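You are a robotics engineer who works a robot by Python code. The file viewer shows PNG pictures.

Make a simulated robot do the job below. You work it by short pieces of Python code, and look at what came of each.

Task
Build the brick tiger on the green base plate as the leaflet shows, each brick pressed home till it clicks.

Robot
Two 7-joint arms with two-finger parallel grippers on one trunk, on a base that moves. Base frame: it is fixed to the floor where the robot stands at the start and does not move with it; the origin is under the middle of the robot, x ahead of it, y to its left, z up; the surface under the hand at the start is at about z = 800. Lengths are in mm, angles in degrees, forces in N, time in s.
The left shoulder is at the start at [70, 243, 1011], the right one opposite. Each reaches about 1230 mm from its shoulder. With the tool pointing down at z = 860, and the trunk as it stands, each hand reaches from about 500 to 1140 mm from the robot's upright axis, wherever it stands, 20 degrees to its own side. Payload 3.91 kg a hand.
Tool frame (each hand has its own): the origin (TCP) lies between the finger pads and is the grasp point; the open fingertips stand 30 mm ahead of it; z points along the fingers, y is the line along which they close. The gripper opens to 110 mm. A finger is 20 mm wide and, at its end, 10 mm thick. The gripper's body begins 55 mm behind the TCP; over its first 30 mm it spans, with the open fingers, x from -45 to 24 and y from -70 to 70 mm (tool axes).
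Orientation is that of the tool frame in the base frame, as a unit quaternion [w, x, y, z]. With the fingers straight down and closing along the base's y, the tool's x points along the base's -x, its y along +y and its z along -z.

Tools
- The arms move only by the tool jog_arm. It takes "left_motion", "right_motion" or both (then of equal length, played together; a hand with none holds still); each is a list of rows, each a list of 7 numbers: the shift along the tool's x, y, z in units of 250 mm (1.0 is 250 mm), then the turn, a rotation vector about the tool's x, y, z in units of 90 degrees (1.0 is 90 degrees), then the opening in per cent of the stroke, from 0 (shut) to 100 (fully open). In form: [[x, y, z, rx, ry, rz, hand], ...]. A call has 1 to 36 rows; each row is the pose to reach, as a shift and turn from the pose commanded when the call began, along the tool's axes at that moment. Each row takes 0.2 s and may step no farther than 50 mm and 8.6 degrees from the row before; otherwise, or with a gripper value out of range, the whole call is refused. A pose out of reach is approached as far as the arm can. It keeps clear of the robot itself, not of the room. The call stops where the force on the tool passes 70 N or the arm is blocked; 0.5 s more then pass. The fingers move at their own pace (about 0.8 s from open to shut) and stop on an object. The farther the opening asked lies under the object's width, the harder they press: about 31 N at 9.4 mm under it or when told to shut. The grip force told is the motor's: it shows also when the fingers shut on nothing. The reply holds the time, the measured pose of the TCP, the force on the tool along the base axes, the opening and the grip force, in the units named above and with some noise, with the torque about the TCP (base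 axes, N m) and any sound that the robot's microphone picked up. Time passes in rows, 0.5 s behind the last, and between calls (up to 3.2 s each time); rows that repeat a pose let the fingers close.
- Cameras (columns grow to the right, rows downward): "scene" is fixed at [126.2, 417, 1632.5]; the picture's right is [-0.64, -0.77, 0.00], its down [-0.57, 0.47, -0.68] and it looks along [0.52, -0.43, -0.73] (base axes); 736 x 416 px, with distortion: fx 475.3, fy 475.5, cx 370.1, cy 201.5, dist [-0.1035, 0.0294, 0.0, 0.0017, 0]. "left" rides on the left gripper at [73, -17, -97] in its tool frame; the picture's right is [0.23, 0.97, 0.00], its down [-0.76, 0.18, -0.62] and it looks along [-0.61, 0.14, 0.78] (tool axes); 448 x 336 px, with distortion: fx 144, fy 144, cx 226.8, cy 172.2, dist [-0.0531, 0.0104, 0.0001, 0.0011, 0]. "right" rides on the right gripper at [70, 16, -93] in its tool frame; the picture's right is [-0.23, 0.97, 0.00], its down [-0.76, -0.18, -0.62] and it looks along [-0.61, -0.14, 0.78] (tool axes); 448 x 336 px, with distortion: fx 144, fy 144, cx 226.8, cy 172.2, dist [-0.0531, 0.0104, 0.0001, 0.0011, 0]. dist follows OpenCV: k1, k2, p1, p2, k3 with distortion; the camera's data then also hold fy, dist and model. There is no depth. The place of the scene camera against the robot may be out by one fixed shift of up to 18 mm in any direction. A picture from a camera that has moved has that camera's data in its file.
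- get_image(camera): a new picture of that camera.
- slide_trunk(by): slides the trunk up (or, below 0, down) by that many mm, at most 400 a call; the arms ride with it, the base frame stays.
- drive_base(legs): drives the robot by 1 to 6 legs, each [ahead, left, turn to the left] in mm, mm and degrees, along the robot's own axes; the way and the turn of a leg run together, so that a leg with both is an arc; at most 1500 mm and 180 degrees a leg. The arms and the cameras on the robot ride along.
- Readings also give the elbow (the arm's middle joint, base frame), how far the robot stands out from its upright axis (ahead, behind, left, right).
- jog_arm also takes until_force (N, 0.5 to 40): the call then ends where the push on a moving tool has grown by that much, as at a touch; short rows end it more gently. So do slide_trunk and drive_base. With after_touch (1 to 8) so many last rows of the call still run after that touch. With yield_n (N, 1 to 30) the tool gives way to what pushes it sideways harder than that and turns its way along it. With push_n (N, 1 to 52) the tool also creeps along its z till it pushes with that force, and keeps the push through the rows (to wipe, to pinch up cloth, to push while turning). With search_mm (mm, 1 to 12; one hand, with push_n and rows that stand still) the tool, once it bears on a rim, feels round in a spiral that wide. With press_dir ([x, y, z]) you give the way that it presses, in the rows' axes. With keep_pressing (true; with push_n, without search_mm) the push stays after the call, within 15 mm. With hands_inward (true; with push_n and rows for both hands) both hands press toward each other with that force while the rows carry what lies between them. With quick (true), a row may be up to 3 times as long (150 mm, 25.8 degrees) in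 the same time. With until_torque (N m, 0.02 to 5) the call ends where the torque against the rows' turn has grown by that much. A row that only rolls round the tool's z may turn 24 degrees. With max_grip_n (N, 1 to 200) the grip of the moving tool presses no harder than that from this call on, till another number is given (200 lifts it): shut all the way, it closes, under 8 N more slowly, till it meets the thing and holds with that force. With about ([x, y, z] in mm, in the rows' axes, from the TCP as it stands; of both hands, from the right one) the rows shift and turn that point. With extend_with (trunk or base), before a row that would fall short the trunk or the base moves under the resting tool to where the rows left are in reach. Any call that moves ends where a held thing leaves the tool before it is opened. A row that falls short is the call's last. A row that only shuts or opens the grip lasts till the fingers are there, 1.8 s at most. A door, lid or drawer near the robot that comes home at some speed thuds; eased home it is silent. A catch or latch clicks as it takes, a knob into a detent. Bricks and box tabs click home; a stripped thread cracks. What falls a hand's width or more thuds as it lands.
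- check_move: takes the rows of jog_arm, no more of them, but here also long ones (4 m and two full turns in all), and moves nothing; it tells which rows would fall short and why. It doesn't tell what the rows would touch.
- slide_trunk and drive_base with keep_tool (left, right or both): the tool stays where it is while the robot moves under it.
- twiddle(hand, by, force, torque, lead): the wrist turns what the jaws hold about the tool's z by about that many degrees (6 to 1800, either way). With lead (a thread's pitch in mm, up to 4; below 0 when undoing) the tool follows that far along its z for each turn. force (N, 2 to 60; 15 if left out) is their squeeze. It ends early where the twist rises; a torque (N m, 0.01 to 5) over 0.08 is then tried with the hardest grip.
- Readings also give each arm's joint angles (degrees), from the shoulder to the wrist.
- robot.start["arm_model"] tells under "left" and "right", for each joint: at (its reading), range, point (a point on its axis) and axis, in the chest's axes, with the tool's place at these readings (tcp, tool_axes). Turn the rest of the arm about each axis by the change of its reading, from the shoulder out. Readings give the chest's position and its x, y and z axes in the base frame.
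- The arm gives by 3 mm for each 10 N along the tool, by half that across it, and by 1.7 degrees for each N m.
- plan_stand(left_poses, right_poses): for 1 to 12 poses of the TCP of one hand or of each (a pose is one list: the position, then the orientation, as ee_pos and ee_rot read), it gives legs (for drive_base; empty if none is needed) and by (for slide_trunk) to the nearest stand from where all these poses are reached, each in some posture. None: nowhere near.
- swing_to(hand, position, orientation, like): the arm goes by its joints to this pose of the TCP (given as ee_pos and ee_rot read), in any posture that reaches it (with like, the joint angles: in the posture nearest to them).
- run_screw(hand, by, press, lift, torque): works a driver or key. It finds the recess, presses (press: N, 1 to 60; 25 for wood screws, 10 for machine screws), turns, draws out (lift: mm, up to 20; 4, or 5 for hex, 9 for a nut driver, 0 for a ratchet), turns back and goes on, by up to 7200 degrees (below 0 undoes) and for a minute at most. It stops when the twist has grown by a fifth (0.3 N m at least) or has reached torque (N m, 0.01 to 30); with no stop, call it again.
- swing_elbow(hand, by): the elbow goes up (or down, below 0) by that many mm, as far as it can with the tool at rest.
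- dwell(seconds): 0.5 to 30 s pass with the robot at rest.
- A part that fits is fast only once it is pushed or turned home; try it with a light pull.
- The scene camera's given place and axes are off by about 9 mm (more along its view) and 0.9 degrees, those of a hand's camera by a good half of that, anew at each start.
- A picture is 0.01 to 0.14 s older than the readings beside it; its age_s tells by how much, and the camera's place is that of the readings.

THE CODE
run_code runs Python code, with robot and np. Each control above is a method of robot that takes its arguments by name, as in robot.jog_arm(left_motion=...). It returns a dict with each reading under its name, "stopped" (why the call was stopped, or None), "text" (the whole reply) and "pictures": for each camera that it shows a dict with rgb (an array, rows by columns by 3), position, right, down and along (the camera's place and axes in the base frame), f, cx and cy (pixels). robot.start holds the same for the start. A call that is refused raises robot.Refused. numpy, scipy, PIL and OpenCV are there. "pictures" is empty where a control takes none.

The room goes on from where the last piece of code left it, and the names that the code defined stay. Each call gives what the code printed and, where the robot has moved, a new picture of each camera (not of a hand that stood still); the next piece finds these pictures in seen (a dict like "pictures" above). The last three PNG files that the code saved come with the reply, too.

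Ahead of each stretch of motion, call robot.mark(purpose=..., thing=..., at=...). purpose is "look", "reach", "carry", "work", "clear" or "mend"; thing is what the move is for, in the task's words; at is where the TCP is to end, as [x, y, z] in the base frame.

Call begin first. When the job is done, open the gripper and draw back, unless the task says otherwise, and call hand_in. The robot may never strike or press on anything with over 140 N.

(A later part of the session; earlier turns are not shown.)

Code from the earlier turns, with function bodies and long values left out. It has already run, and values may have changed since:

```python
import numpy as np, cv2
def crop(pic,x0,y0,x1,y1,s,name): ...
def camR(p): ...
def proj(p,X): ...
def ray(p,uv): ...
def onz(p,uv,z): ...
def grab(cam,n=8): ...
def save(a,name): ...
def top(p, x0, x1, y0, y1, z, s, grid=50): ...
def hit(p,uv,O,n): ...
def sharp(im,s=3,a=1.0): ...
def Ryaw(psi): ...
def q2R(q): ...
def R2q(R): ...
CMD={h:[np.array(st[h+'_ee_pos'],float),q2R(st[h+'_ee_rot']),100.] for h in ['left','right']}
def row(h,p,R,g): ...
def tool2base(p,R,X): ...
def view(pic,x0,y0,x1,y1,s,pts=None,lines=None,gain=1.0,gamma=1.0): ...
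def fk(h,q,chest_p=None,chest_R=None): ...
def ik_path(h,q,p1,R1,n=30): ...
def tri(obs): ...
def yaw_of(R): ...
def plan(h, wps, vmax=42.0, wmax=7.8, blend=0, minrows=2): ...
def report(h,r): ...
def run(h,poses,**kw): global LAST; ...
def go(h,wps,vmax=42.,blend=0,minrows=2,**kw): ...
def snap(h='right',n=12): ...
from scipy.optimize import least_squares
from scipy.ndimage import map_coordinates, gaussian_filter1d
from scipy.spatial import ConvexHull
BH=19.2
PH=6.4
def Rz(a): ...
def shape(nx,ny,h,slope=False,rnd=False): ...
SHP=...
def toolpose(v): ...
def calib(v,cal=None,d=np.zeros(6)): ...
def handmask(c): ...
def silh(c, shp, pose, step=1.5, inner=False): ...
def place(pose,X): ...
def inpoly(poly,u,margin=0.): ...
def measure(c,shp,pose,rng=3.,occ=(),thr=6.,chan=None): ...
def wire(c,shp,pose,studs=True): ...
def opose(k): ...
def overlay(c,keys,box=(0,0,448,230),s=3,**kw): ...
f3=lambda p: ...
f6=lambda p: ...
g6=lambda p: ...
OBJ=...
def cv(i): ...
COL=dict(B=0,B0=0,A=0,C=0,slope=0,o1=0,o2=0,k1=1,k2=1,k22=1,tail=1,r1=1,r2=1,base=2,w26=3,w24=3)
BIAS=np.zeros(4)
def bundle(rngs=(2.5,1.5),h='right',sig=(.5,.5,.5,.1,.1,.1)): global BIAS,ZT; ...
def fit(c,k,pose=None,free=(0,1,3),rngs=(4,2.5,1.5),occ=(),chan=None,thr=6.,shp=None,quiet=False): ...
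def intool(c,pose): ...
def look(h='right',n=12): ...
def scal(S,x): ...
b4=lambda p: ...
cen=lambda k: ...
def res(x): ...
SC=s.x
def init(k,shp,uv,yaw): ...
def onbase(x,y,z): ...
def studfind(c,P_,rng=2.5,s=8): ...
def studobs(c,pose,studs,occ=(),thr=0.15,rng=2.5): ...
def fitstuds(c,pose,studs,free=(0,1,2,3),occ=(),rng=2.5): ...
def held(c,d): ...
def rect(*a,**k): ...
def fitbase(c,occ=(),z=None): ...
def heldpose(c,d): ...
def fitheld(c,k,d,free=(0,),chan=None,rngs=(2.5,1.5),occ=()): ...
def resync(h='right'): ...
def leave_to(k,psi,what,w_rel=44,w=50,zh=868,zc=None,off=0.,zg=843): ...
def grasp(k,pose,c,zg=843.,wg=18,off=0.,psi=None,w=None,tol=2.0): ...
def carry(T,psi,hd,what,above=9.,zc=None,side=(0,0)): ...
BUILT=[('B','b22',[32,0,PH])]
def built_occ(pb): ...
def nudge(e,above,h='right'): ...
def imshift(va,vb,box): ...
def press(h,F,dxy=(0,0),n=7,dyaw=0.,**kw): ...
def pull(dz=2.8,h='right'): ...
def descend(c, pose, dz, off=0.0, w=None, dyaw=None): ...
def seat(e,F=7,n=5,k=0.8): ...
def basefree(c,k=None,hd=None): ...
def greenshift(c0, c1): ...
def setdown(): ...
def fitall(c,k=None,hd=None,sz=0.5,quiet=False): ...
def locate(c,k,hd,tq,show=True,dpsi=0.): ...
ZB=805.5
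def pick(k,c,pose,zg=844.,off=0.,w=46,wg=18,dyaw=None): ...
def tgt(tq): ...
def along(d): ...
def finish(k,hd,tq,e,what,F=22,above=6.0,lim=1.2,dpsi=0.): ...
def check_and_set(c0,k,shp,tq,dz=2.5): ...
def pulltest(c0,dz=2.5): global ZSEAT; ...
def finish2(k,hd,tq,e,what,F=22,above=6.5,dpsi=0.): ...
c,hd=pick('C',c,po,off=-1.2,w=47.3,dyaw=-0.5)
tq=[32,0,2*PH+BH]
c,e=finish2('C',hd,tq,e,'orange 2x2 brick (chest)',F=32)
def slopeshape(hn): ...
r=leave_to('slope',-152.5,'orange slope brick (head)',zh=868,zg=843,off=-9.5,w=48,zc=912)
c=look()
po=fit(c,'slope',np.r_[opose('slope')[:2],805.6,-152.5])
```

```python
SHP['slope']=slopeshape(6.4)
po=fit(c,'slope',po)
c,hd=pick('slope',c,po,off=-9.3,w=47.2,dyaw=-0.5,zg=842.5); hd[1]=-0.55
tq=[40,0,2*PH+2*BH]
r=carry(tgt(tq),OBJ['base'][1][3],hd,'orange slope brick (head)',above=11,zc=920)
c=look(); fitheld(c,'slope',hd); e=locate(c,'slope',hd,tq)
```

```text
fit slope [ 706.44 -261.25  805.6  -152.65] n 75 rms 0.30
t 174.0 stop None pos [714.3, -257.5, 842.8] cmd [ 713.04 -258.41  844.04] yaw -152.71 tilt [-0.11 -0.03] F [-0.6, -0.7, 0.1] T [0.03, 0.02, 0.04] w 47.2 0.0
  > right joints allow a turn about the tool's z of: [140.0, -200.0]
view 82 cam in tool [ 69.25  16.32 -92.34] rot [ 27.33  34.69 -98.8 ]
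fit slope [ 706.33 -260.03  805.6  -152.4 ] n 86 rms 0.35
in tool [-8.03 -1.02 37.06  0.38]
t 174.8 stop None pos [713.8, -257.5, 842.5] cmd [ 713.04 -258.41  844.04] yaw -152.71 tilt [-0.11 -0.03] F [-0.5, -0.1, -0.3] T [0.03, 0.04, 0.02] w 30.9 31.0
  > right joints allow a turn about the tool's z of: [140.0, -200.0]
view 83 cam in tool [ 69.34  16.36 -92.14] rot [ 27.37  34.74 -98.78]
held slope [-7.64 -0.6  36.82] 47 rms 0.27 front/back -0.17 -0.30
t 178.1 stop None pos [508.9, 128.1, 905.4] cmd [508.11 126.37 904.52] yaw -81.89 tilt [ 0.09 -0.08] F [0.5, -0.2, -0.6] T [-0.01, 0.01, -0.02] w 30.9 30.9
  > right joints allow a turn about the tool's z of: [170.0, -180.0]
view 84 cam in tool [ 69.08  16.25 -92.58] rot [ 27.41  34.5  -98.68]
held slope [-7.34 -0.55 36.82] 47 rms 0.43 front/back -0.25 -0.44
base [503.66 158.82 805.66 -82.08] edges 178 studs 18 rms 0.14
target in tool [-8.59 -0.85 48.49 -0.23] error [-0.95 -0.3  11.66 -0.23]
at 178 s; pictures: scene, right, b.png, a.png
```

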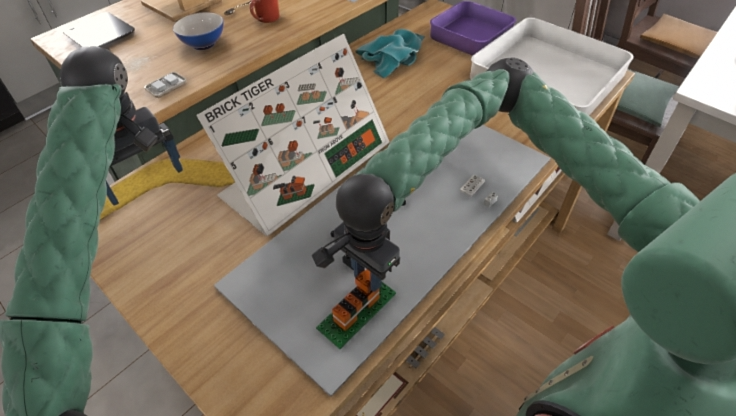

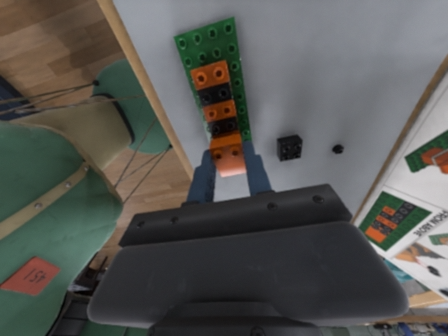

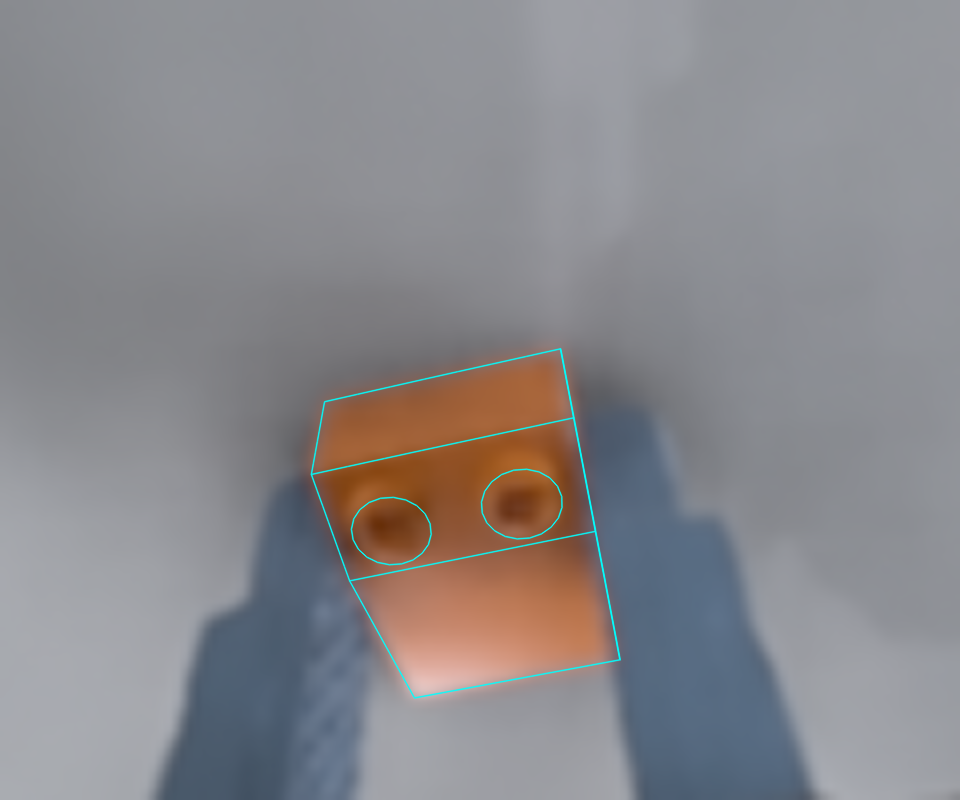

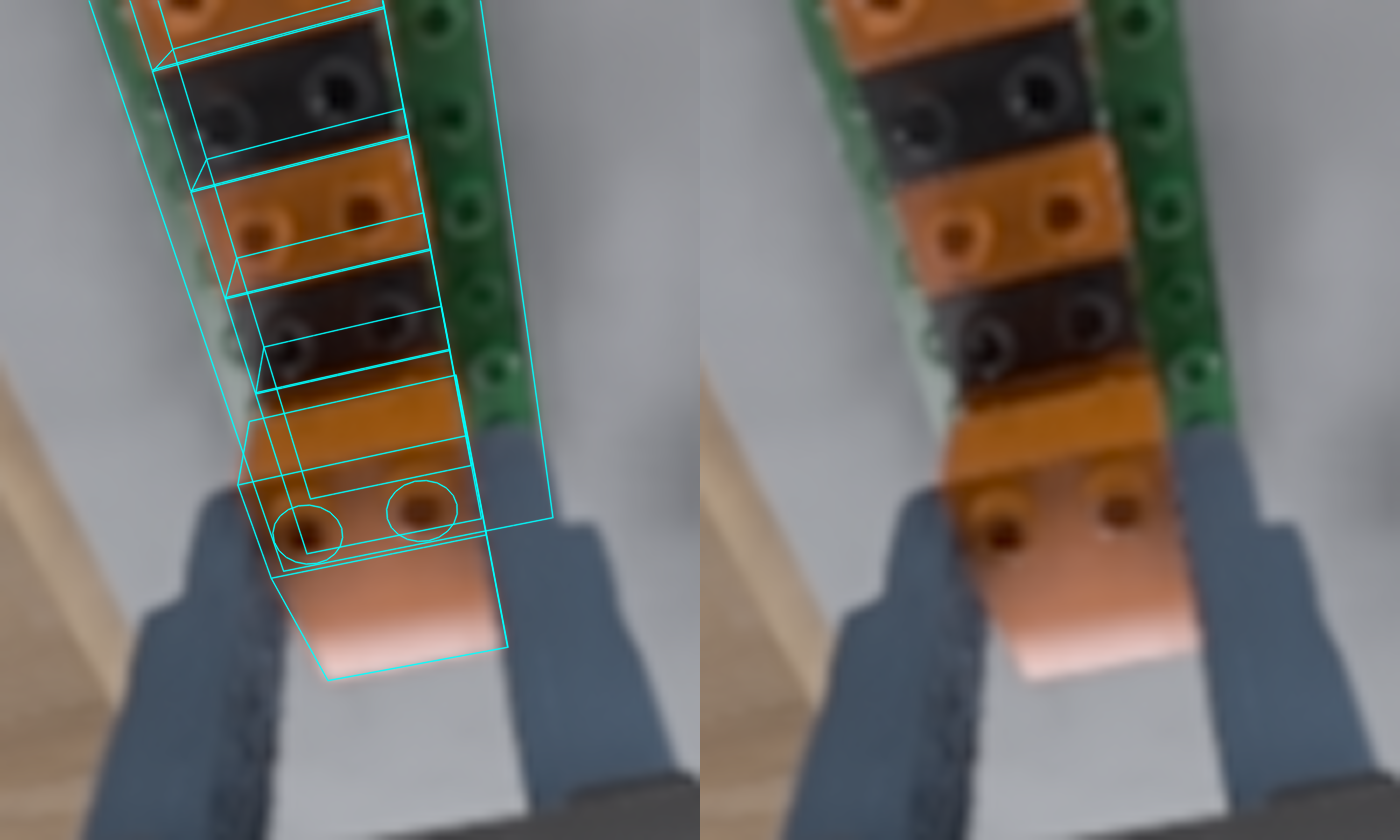

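```python
hd=np.array([-7.45,-0.6,36.6]); e=e-[0.2,0,0,0]
c,e=finish2('slope',hd,tq,e,'orange slope brick (head)',F=30,above=6.2)
```

```text
t 178.6 stop None pos [509.7, 125.4, 899.6] cmd [507.97 125.19 899.06] yaw -81.97 tilt [-0.08 -0.09] F [-0.8, 0.1, 0.0] T [0.02, 0.01, -0.01] w 30.9 31.4
  > right joints allow a turn about the tool's z of: [220.0, -180.0]
view 85 cam in tool [ 70.11  14.61 -91.81] rot [ 27.53  34.44 -98.7 ]
base [503.23 157.19 805.43 -82.16] edges 180 studs 18 rms 0.11
target in tool [-7.84 -1.13 42.54 -0.24] error [-0.39 -0.53  5.94 -0.24]
t 179.9 stop None pos [508.5, 126.0, 893.2] cmd [507.64 124.87 899.06] yaw -81.89 tilt [0.24 0.1 ] F [0.4, 1.1, 31.5] T [-0.09, 0.1, -0.01] w 30.9 30.8
  > right joints allow a turn about the tool's z of: [220.0, -170.0]
  > heard: click
view 86 cam in tool [ 70.2   16.05 -92.55] rot [ 27.36  34.63 -98.72]
held slope [-6.87 -0.6  36.6 ] 48 rms 0.54 front/back -0.31 -0.60
base [503.28 158.42 804.85 -81.93] edges 184 studs 17 rms 0.12
target in tool [-7.54 -0.36 37.08 -0.03] error [-0.09  0.24  0.48 -0.03]
at 180 s; pictures: scene, right, a.png
```

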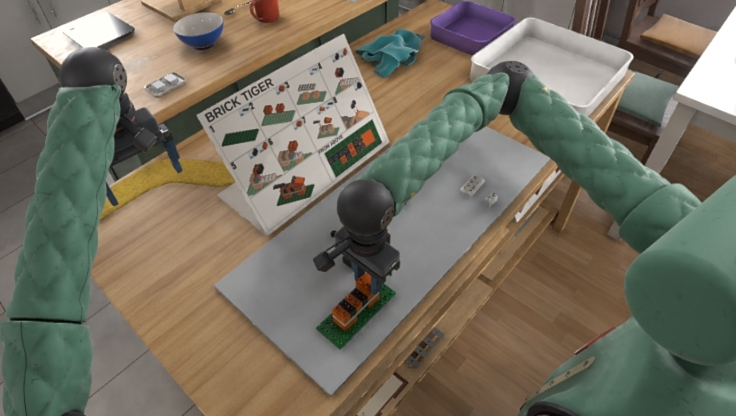

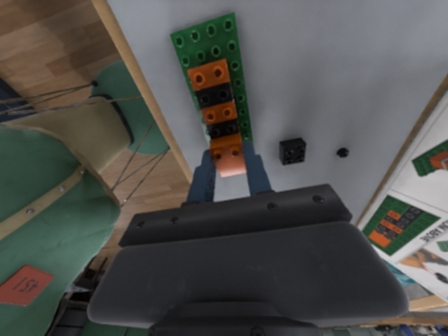

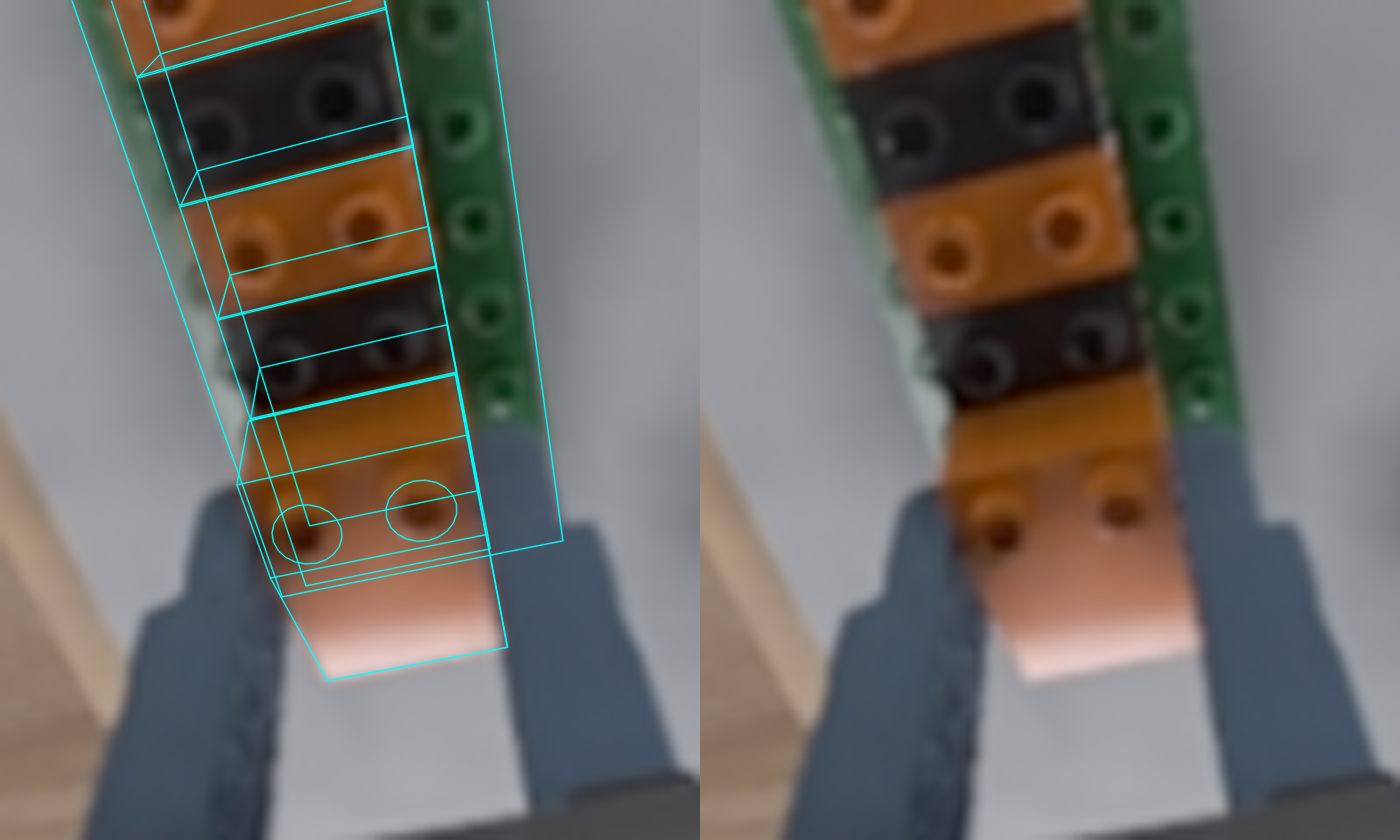

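```python
c=check_and_set(c,'slope','slope',tq,dz=3)
r=leave_to('tail',-37.7,'black 1x3 plate (tail)',zh=856,zg=839.6,off=-2,w=34,zc=925)
c=look(); po=fit(c,'tail',np.r_[opose('tail')[:2],805.8,-37.7],rngs=(6,4,2.5,1.5)); print(intool(c,po),r['right_elbow'],c['tool'][0])
save(view(c,170,90,290,190,8,lines=wire(c,SHP['p13'],po)),'a.png')
```

```text
t 180.9 stop None pos [509.2, 126.0, 895.7] cmd [507.64 124.87 896.2 ] yaw -81.89 tilt [ 0.1  -0.24] F [-0.9, -0.5, -1.2] T [-0.02, 0.03, 0.01] w 30.9 31.2
  > right joints allow a turn about the tool's z of: [220.0, -180.0]
view 87 cam in tool [ 69.13  14.76 -92.18] rot [ 27.33  34.37 -98.76]
shift of base plate [ 0.09 -0.03] of table [-0.91 -0.73]
lifted 2.2324610268584593
shift of base plate [ 0.09 -0.03] of table [-0.91 -0.73]
t 181.4 stop None pos [508.2, 125.4, 895.0] cmd [507.64 124.87 892.94] yaw -81.89 tilt [ 0.09 -0.08] F [1.1, 1.4, 4.0] T [-0.03, 0.01, -0.02] w 30.9 30.8
  > right joints allow a turn about the tool's z of: [220.0, -170.0]
view 88 cam in tool [ 69.94  16.58 -91.68] rot [ 27.48  34.49 -98.72]
base [503.21 157.58 805.92 -81.9 ] edges 184 studs 18 rms 0.12
t 182.6 stop None pos [509.1, 125.8, 893.6] cmd [507.64 124.87 892.94] yaw -81.89 tilt [ 0.01 -0.16] F [-0.3, -0.1, -0.1] T [-0.01, 0.01, 0.0] w 43.7 0.0
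  > right joints allow a turn about the tool's z of: [220.0, -170.0]
t 185.5 stop None pos [758.7, -128.2, 854.9] cmd [ 757.4  -128.69  856.  ] yaw -37.45 tilt [-0.18 -0.18] F [0.6, 0.1, 0.1] T [0.0, -0.02, -0.03] w 33.7 0.1
  > right joints allow a turn about the tool's z of: [250.0, -90.0]
view 89 cam in tool [ 69.61  16.23 -92.13] rot [ 27.26  34.63 -98.82]
fit tail [ 759.41 -130.74  805.8   -38.03] n 61 rms 0.24
[-2.27 -0.96 48.81 -0.5 ] [507.6, -562.8, 992.6] [ 758.42 -128.43  854.61]
at 185 s; pictures: scene, right, a.png
```

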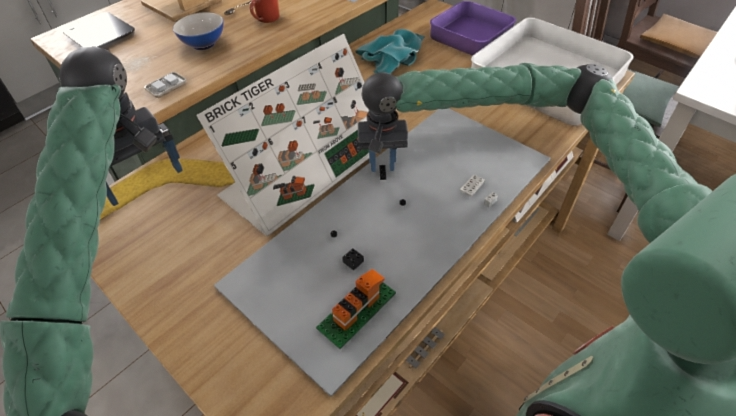

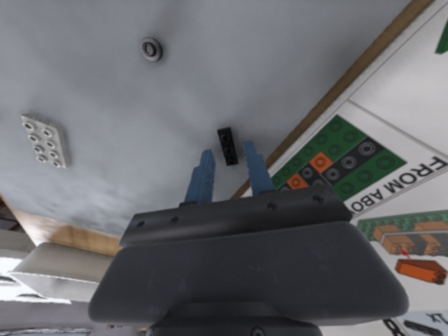

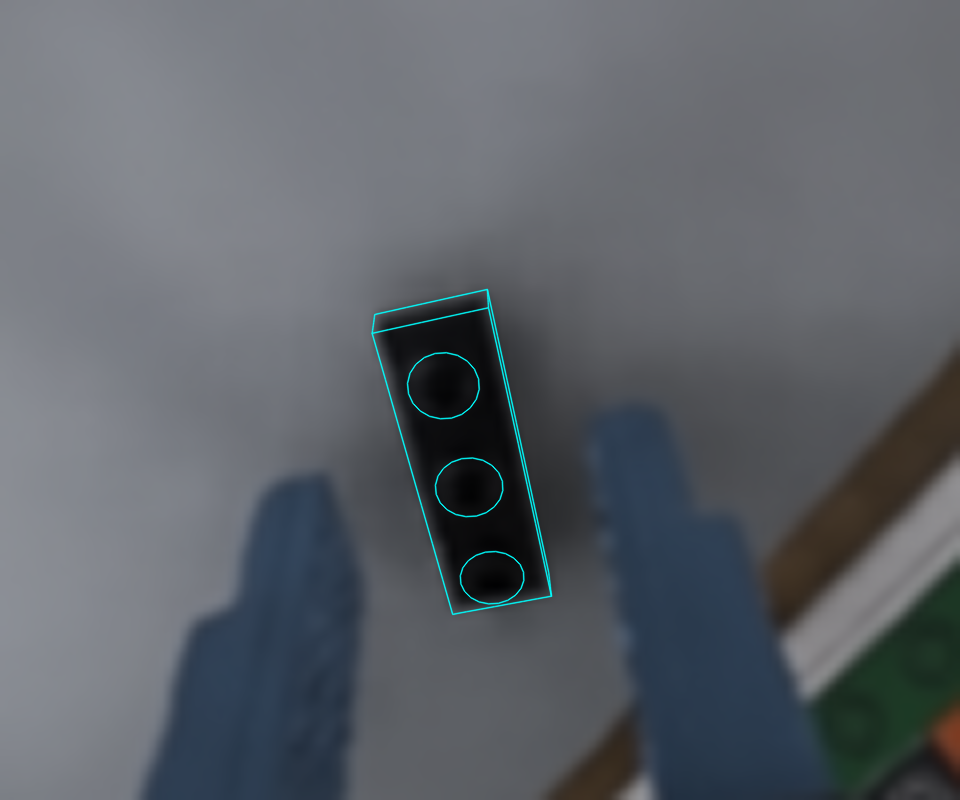

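```python
ZG=805.8
c,hd=pick('tail',c,po,off=-2.0,w=30,wg=3,dyaw=-0.4,zg=839.4); hd[1]=-0.5
hd=fitheld(c,'tail',hd,free=(0,1)); print(c['tool'][0])
tq=[-56,8,2*PH+2*BH]
r=carry(tgt(tq),OBJ['base'][1][3],hd,'black 1x3 plate (tail)',above=11,zc=922)
c=look(); fitheld(c,'tail',hd,free=(0,1)); e=locate(c,'tail',hd,tq)
```

```text
t 186.5 stop None pos [760.0, -129.2, 840.0] cmd [ 757.18 -129.3   840.79] yaw -38.03 tilt [0. 0.] F [0.0, 0.7, 0.0] T [-0.02, -0.01, -0.01] w 29.9 0.0
  > right joints allow a turn about the tool's z of: [250.0, -90.0]
view 90 cam in tool [ 71.37  16.42 -93.8 ] rot [ 27.21  34.54 -98.73]
fit tail [ 759.25 -131.12  805.8   -38.19] n 64 rms 0.32
in tool [-1.66 -1.72 34.71 -0.15]
t 187.0 stop None pos [759.6, -129.6, 841.2] cmd [ 757.18 -129.3   840.79] yaw -38.03 tilt [0. 0.] F [-0.1, 0.1, 1.2] T [0.02, 0.0, 0.0] w 14.7 30.9
  > right joints allow a turn about the tool's z of: [250.0, -90.0]
view 91 cam in tool [ 71.    15.95 -91.8 ] rot [ 27.2   34.47 -98.75]
held tail [-2.02 -0.6  34.52] 22 rms 0.30 front/back 0.19 0.25
held tail [-2.02 -0.8  34.52] 22 rms 0.28 front/back 0.11 0.38
[ 758.68 -129.42  840.68]
t 190.3 stop None pos [503.9, 217.9, 904.5] cmd [503.74 216.26 902.22] yaw -81.72 tilt [-0.16 -0.01] F [-0.3, -0.8, -0.4] T [0.0, 0.02, -0.03] w 14.7 30.4
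  > right joints allow a turn about the tool's z of: [200.0, -180.0]
view 92 cam in tool [ 68.12  15.81 -92.43] rot [ 27.47  34.39 -98.79]
held tail [-3.24 -1.21 34.52] 11 rms 0.45 front/back 0.09 0.19
base [504.09 158.03 806.1  -82.29] edges 59 studs 5 rms 0.25
target in tool [-2.73  0.56 47.04 -0.56] error [-0.71  1.35 12.52 -0.56]
at 190 s; pictures: scene, right, b.png, a.png
```

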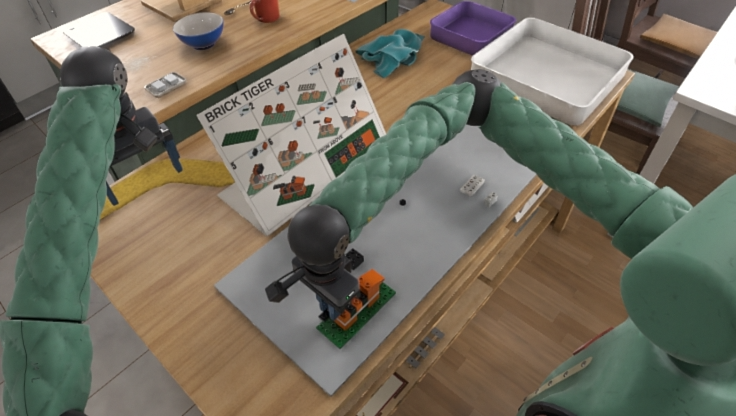

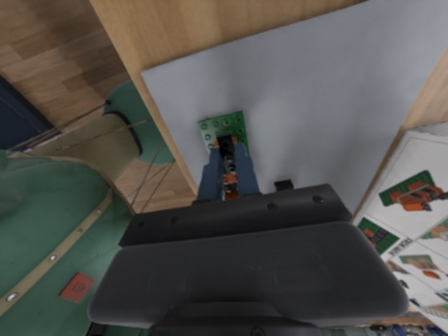

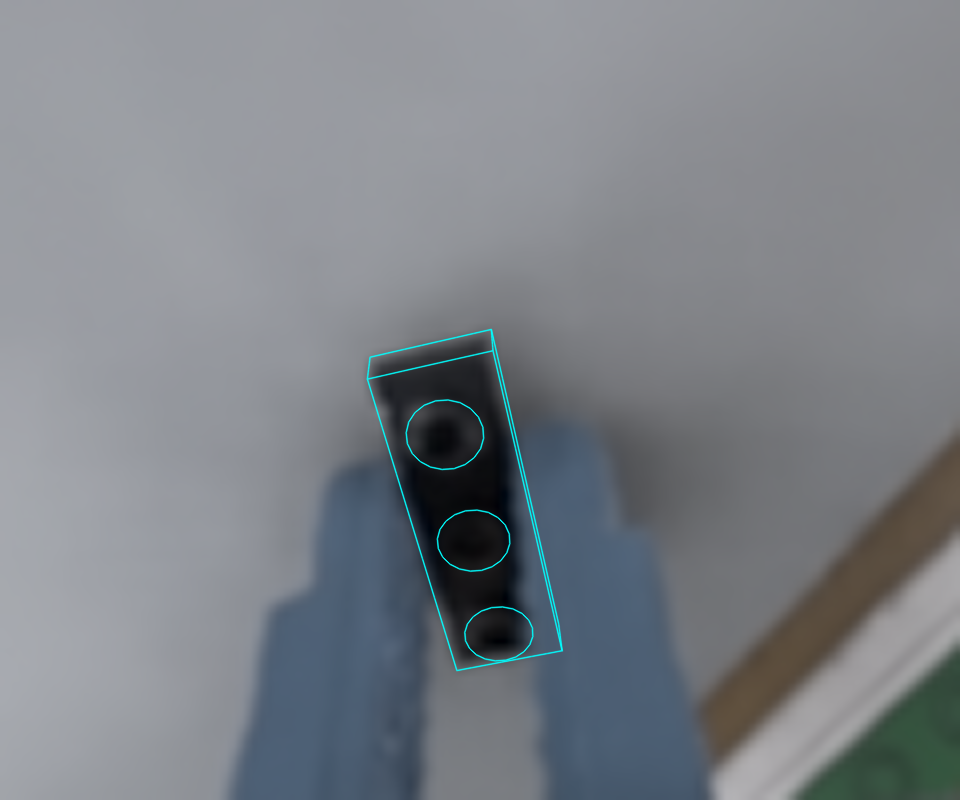

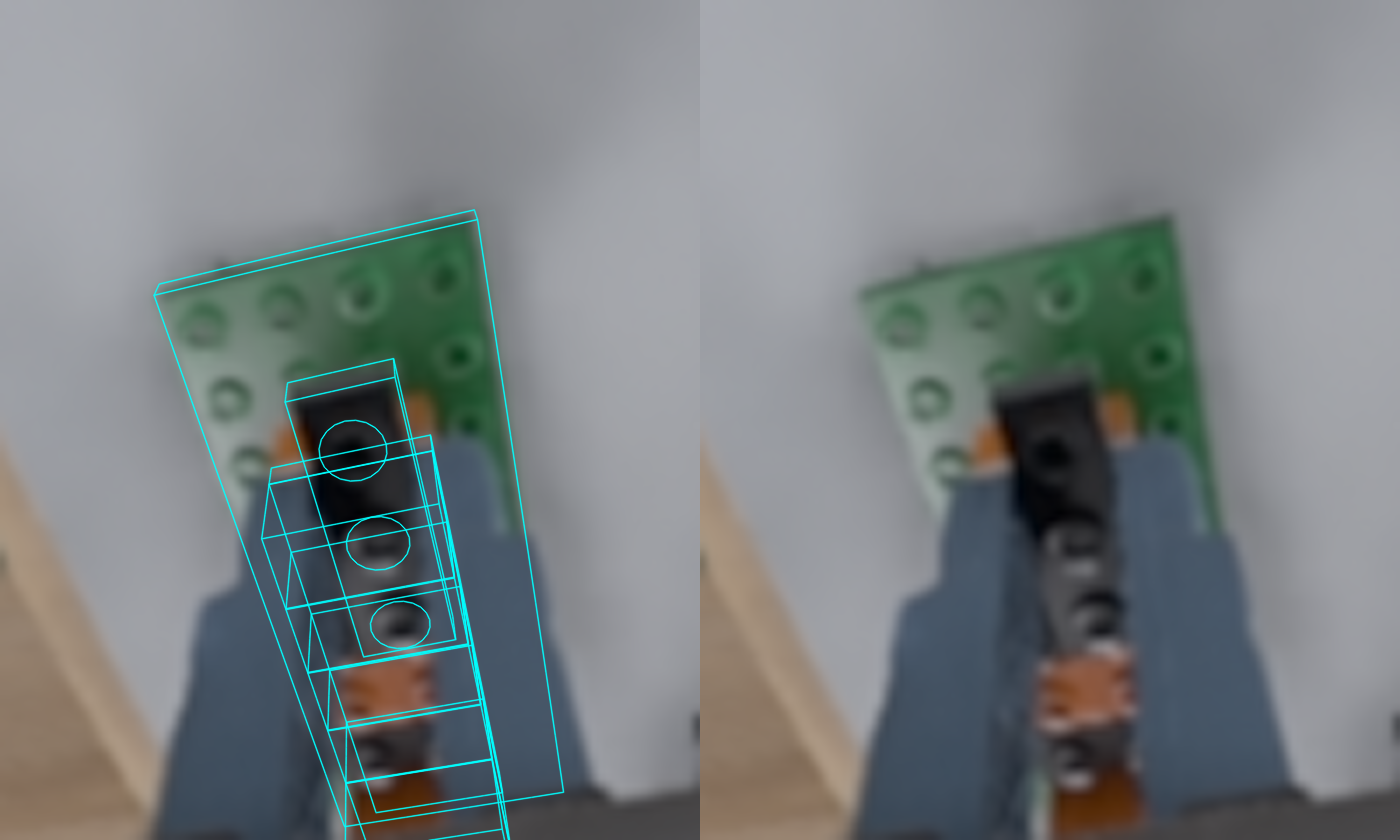

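```python
YP=[None]
def fitall(c,k=None,hd=None,sz=0.5,quiet=False):
    q=np.array(opose('base')); q[2]=ZB
    hocc=[(SHP[OBJ[k][0]],heldpose(c,hd))] if k else []
    if k: hocc.append((SHP[OBJ[k][0]],heldpose(c,np.array(hd)-[0,0,3])))
    for it,rng in enumerate((5,3,1.5,1.5)):
        bo=built_occ(q)
        X,u,n=measure(c,SHP['base'],q,rng,bo+hocc,chan=(-0.9,0.1,-0.4) if it<2 else None)
        XS=np.zeros((0,3));US=np.zeros((0,2))
        if it>=2:
            XS,US=studobs(c,q+[0,0,.5,0],SHP['base']['studs'],bo+hocc,rng=1.5)
            for j,(kk,s_,tq_) in enumerate(BUILT):
                if COL[kk]==1: continue
                top_=tq_[2]+SHP[s_]['h']
                oc=[bo[i] for i,(k2,s2,t2) in enumerate(BUILT) if t2[2]+SHP[s2]['h']>top_+1]+hocc
                a,b=studobs(c,q+[0,0,.5,0],SHP[s_]['studs']+tq_,oc,rng=1.5); XS=np.vstack([XS,a]);US=np.vstack([US,b])
        def res(x): return np.r_[(((proj(c,place(x,X))-u)*n).sum(1)+BIAS[2])*0.6,(proj(c,place(x,XS+[0,0,.5]))-US).ravel(),(x[2]-ZB)/sz*0.3,0 if YP[0] is None else (x[3]-YP[0])/0.13*0.3]
        s=least_squares(res,q,loss='soft_l1',f_scale=0.3); q=s.x
    if not quiet: print('base',q,'edges',len(X),'studs',len(XS),'rms %.2f'%np.sqrt(np.mean(s.fun**2)))
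    OBJ['base'][1]=[q[0],q[1],0,q[3]]
    return q
YP[0]=-81.92
hd=np.array([-1.95,-0.55,34.4])
e=locate(c,'tail',hd,tq); nudge(e,6.3)
c=look(); e=locate(c,'tail',hd,tq)
S5=scal(grab('scene',16),SC); save(view(S5,300,270,410,370,9,gamma=0.7),'b.png')
```

```text
base [504.37 158.04 806.12 -81.99] edges 60 studs 5 rms 0.25
target in tool [-2.71  0.55 47.02 -0.26] error [-0.76  1.1  12.62 -0.26]
t 190.8 stop None pos [506.3, 217.7, 897.1] cmd [504.94 215.67 895.9 ] yaw -81.72 tilt [-0.16 -0.01] F [0.3, 1.0, -0.5] T [0.01, -0.02, 0.0] w 14.7 31.3
  > right joints allow a turn about the tool's z of: [160.0, -180.0]
view 93 cam in tool [ 68.14  15.61 -92.83] rot [ 27.39  34.51 -98.68]
base [504.73 158.18 805.14 -81.97] edges 63 studs 5 rms 0.38
target in tool [-2.07 -1.22 40.82 -0.28] error [-0.12 -0.67  6.42 -0.28]
at 191 s; pictures: scene, right, a.png, b.png
```

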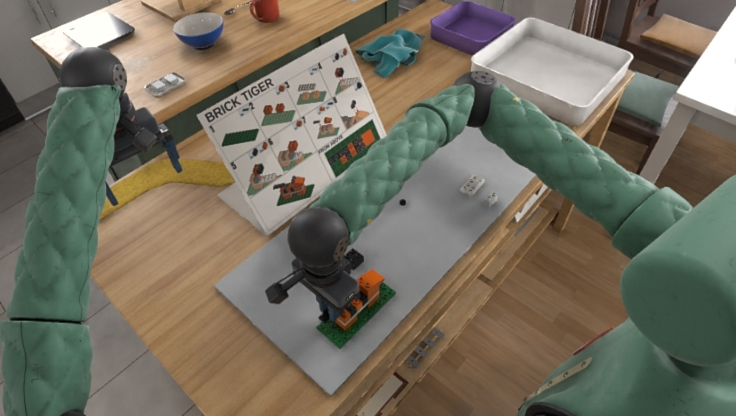

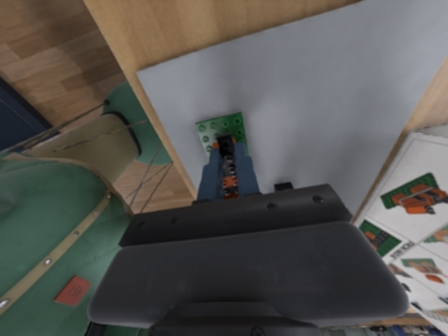

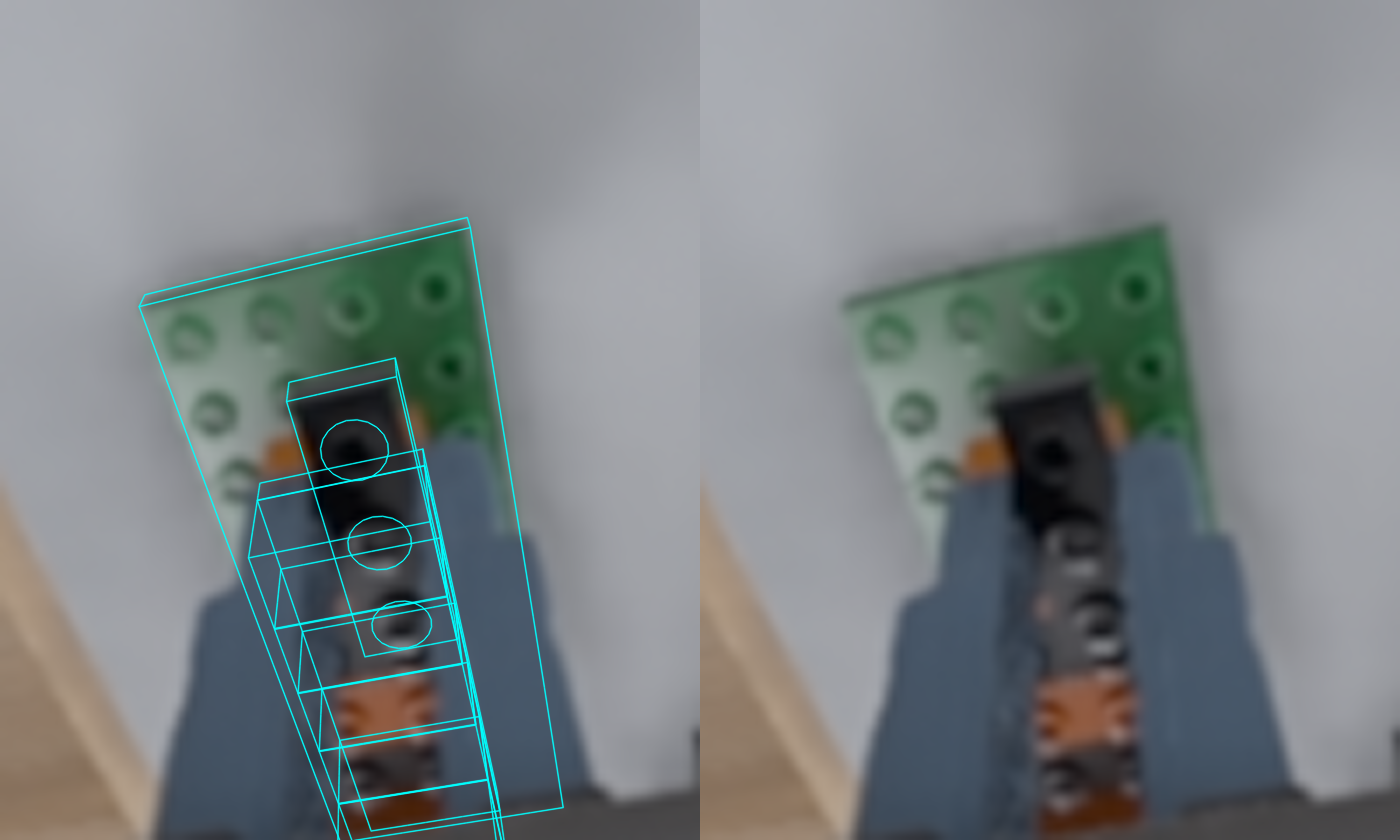

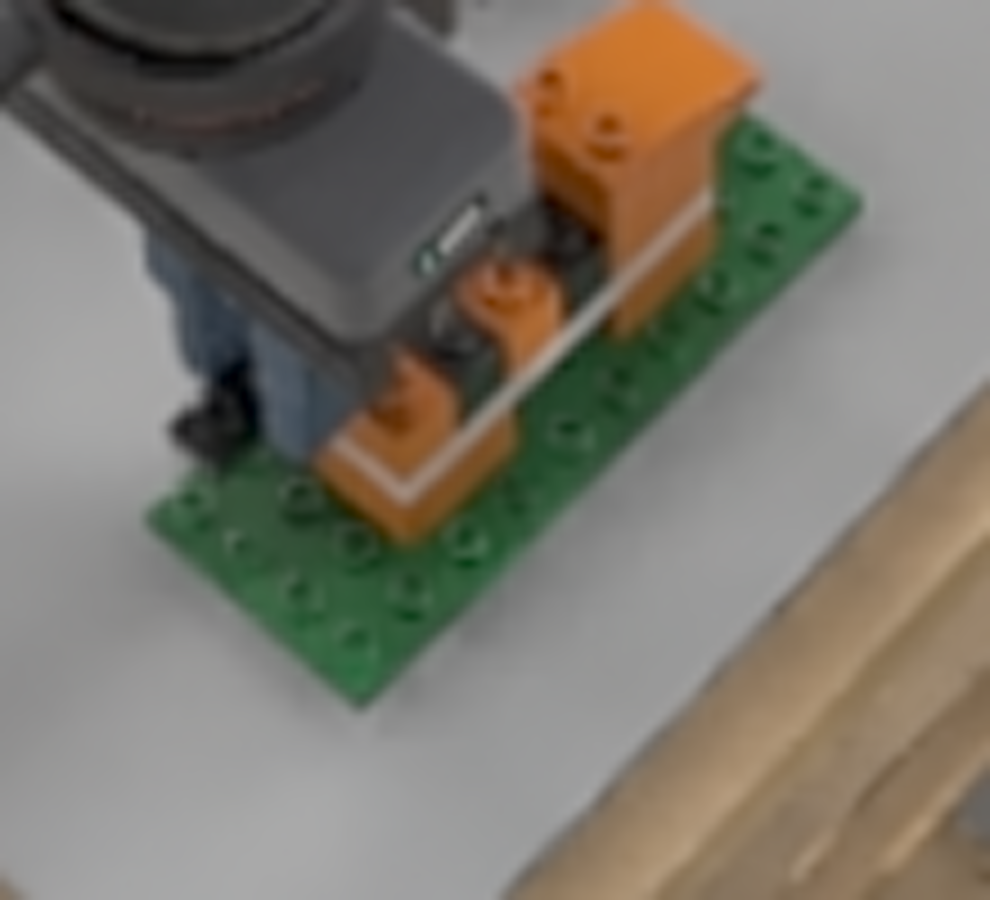

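```python
robot.mark(purpose='work',thing='black 1x3 plate (tail)',at=[float(x) for x in tgt(tq)-CMD['right'][1]@hd])
ch=c
p,R,g=CMD['right']; q=p+R@np.array([-0.1,-0.45,0])
r=run('right',[(q-[0,0,dz],R,g) for dz in (1.0,2.4,3.9)])
c=look(); e=locate(c,'tail',hd,tq); print('held shift',imshift(ch,c,(219,135,231,150)),imshift(ch,c,(224,152,236,173)))
```

```text
t 191.4 stop None pos [505.5, 216.5, 895.4] cmd [504.51 215.5  892.  ] yaw -81.56 tilt [ 0.01 -0.16] F [1.4, -2.1, 6.6] T [-0.21, 0.0, 0.04] w 14.7 30.6
  > right joints allow a turn about the tool's z of: [160.0, -180.0]
view 94 cam in tool [ 68.7   15.57 -92.1 ] rot [ 27.36  34.66 -98.83]
base [504.79 155.8  799.61 -82.01] edges 62 studs 5 rms 0.56
target in tool [-3.47 -0.46 44.32 -0.36] error [-1.52  0.09  9.92 -0.36]
held shift (array([ 0.42, -0.05]), 0.968) (array([-0.07,  0.09]), 0.99)
at 191 s; pictures: scene, a.png
```

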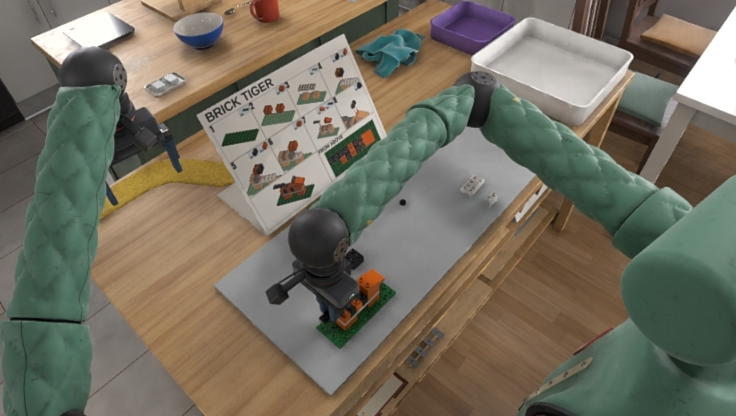

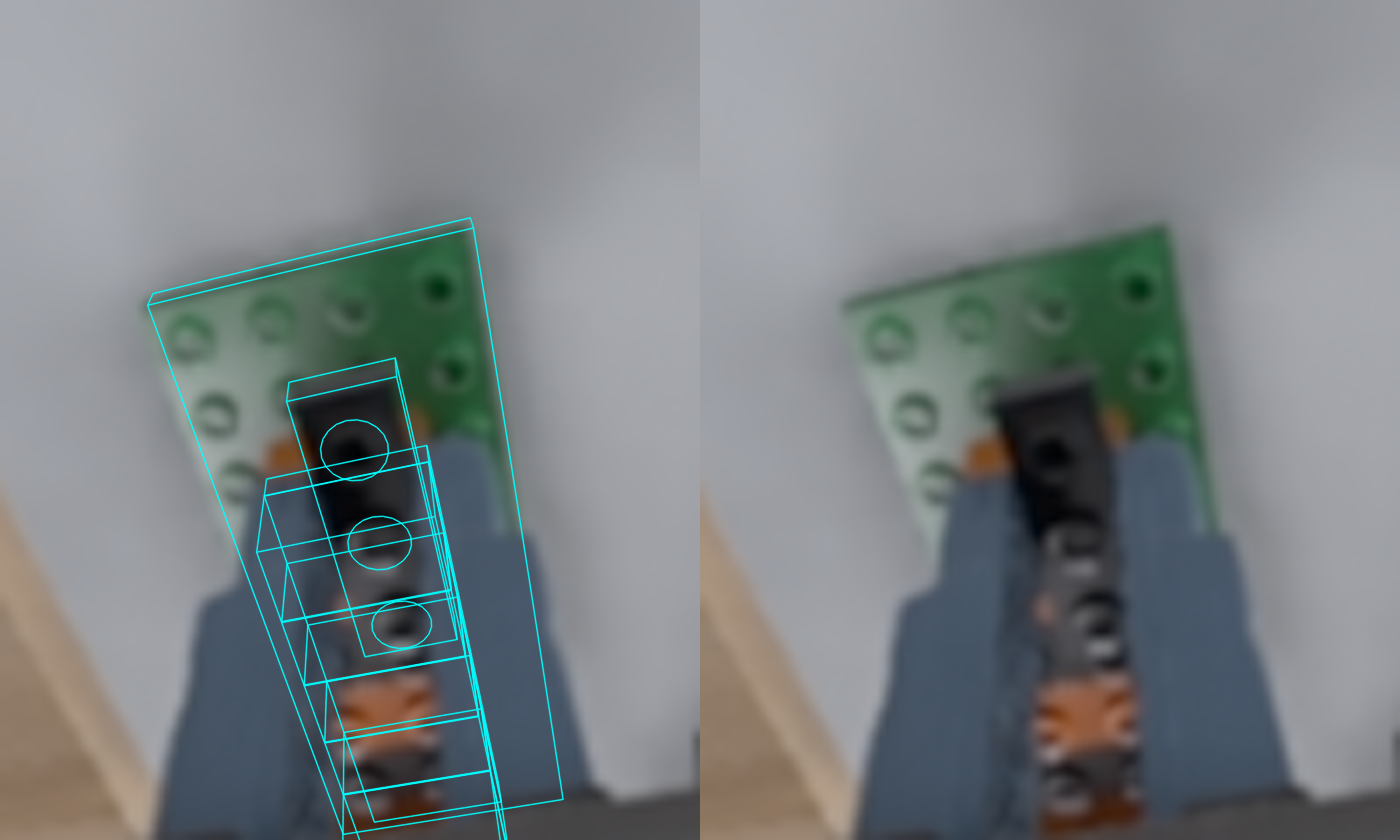

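```python
def stripes(c,pb,xs,ys,z):
    # offset (mm, along the plate) of colour borders on the body's top
    out=[]
    for x0 in xs:
        t=np.arange(-5,5.01,0.1); X=np.array([[[x0+a,y,z] for a in t] for y in ys]); u=proj(c,place(pb,X))
        pr=np.stack([map_coordinates(c['rgb'][...,k],[u[...,1],u[...,0]],order=3) for k in range(3)],-1).mean(0)
        g=np.abs(gaussian_filter1d(pr[:,0]-pr[:,2],5,order=1)); out.append(t[g.argmax()])
    return np.array(out)
for i in (92,93,94):
    cc=cv(i); OBJ['base'][1]=[504.4,158,0,-81.95]
    pb=fitall(cc,'tail',hd,sz=0.02); print(intool(cc,np.r_[place(pb,tq),pb[3]])-np.r_[hd,0], stripes(cc,pb,[-16,0],[-2,-1,0,1,2],2*PH+2*BH))
for i in (77,78,85,86):
    cc=cv(i); YP[0]=None; pb=fitall(cc,quiet=True); print(i,stripes(cc,pb,[-32,-16,0],[-2,-1,0,1,2],2*PH+2*BH))
YP[0]=-81.92; OBJ['base'][1]=[504.4,158,0,-81.95]
```

```text
base [504.37 157.84 805.5  -81.99] edges 60 studs 5 rms 0.26
[-0.96  1.07 13.23 -0.27] [0.1 0.6]
base [504.46 158.2  805.5  -81.93] edges 58 studs 6 rms 0.32
[-0.06 -0.98  6.06 -0.24] [0.1 0.5]
base [504.01 157.43 805.5  -81.94] edges 60 studs 6 rms 0.30
[ 0.21 -0.52  4.02 -0.28] [-0.2  0.2]
77 [ 0.2 -0.4  0.1]
78 [ 0.2 -0.2 -0. ]
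85 [ 0.2 -0.4  0.1]
86 [ 0.2 -0.3  0.1]
at 191 s; pictures: none, as the robot has not moved
```

```python
def locate(c,k,hd,tq,show=True,dpsi=0.,sz=0.5):
    pb=fitall(c,k,hd,sz=sz)
    t=intool(c,np.r_[place(pb,tq),pb[3]+dpsi]); e=t-np.r_[hd,0]; print('target in tool',t,'error',e)
    if show:
        L=wire(c,SHP['base'],pb,False)
        for sh,po in built_occ(pb)[-2:]: L+=wire(c,sh,po,False)
        L+=wire(c,SHP[OBJ[k][0]],heldpose(c,hd))
        save(np.hstack([view(c,175,80,275,200,7,lines=L,gamma=0.7),view(c,175,80,275,200,7,gamma=0.7)]),'a.png')
    return e
r=press('right',9,n=2,search_mm=1.5)
c=look(); e=locate(c,'tail',hd,tq,sz=0.02); print('held shift',imshift(ch,c,(219,135,231,150)),imshift(ch,c,(224,152,236,173)))
```

```text
t 202.6 stop stopped in row 2 (right hand): it sank and bears again, or is held from two sides; the commanded pose is now the measured one pos [505.0, 216.8, 890.2] cmd [504.51 215.5  892.  ] yaw -81.65 tilt [-0.17  0.15] F [-0.5, 0.5, 2.1] T [-0.02, 0.0, -0.01] w 14.7 30.2
  > right joints allow a turn about the tool's z of: [160.0, -180.0]
  > the right tool went since the first touch: [-1.3, 0.1, -4.1]
  > heard: click
  > stopped in row 2 (right hand): it sank and bears again, or is held from two sides; the commanded pose is now the measured one
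view 95 cam in tool [ 69.73  15.51 -93.83] rot [ 27.5   34.58 -98.8 ]
base [504.26 158.53 805.5  -81.99] edges 58 studs 6 rms 0.31
target in tool [-1.75 -0.19 34.09 -0.3 ] error [ 0.2   0.36 -0.31 -0.3 ]
held shift (array([ 0.27, -0.09]), 0.948) (array([-0.23,  0.23]), 0.968)
at 203 s; pictures: scene, right, a.png
```

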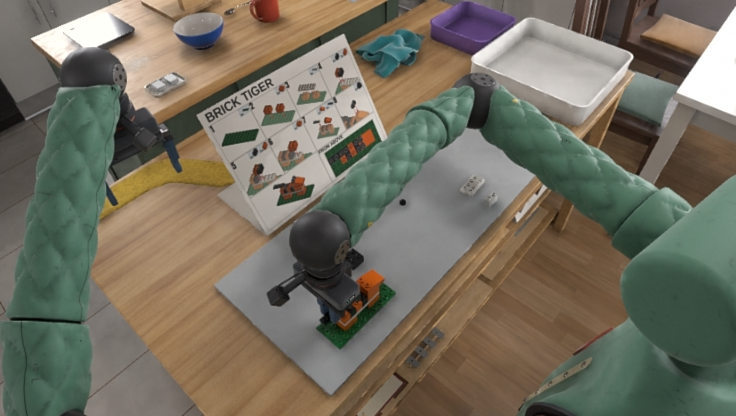

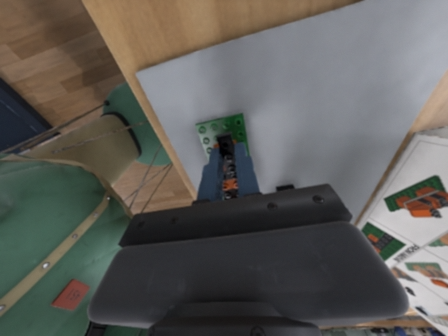

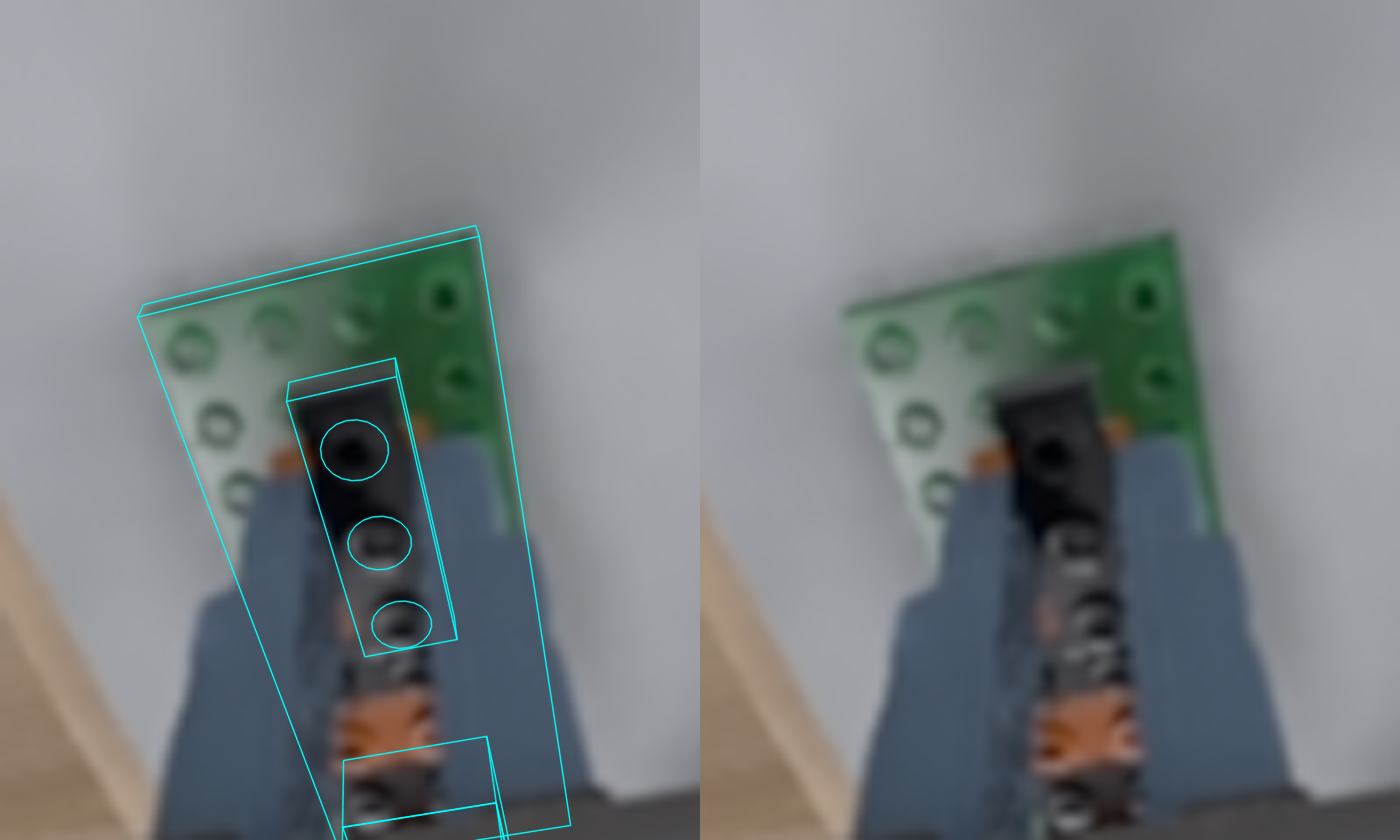

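```python
BUILT.append(('tail','p13',list(tq))); YP[0]=None
resync(); p,R,g=CMD['right']; p=p+[0,0,0.4]
robot.mark(purpose='clear',thing='black 1x3 plate (tail)',at=[float(p[0]),float(p[1]),925.])
run('right',[(p,R,g),(p,R,26/1.1)])
P_=np.array(opose('r1')[:3])+Rz(-37)@[-1.3,0,0]
robot.mark(purpose='reach',thing='black round plate (ear)',at=[float(P_[0]),float(P_[1]),839.6])
r=go('right',[([p[0],p[1],925],R,26),([575,165,922],-66,30),([P_[0],P_[1],880],-37,34),([P_[0],P_[1],856],-37,34)],blend=14)
c=look(); po=fit(c,'r1',np.r_[opose('r1')[:2],805.8,-37],free=(0,1),rngs=(6,4,2.5,1.5)); print(intool(c,po),c['tool'][0])
save(view(c,170,90,290,190,8,lines=wire(c,SHP['rnd'],po)),'a.png')
S5=scal(grab('scene',16),SC); b=fit(S5,'base',occ=built_occ(opose('base')),rngs=(2,1.5))
save(np.hstack([view(S5,310,260,400,355,8,gamma=0.7),view(S5,310,260,400,355,8,gamma=0.7,lines=wire(S5,*built_occ(b)[-1]))]),'b.png')
```

```text
t 203.5 stop None pos [504.5, 216.7, 890.3] cmd [504.39 216.78 891.2 ] yaw -81.65 tilt [-0.17  0.15] F [0.2, -0.7, -0.1] T [0.0, 0.0, 0.0] w 25.9 0.0
  > right joints allow a turn about the tool's z of: [160.0, -180.0]
t 205.8 stop None pos [683.7, 79.5, 857.2] cmd [682.96  78.58 856.  ] yaw -36.98 tilt [ 0.47 -0.04] F [-0.6, -0.2, 0.0] T [0.01, -0.06, 0.0] w 33.7 0.2
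  > right joints allow a turn about the tool's z of: [230.0, -110.0]
view 96 cam in tool [ 69.54  15.16 -93.72] rot [ 27.25  34.49 -98.7 ]
fit r1 [684.49  77.82 805.8  -37.  ] n 15 rms 0.20
[-1.47 -0.25 51.87 -0.04] [683.15  78.9  857.66]
fit base [503.81 156.83 806.57 -82.01] n 83 rms 0.14
at 206 s; pictures: scene, right, a.png, b.png
```

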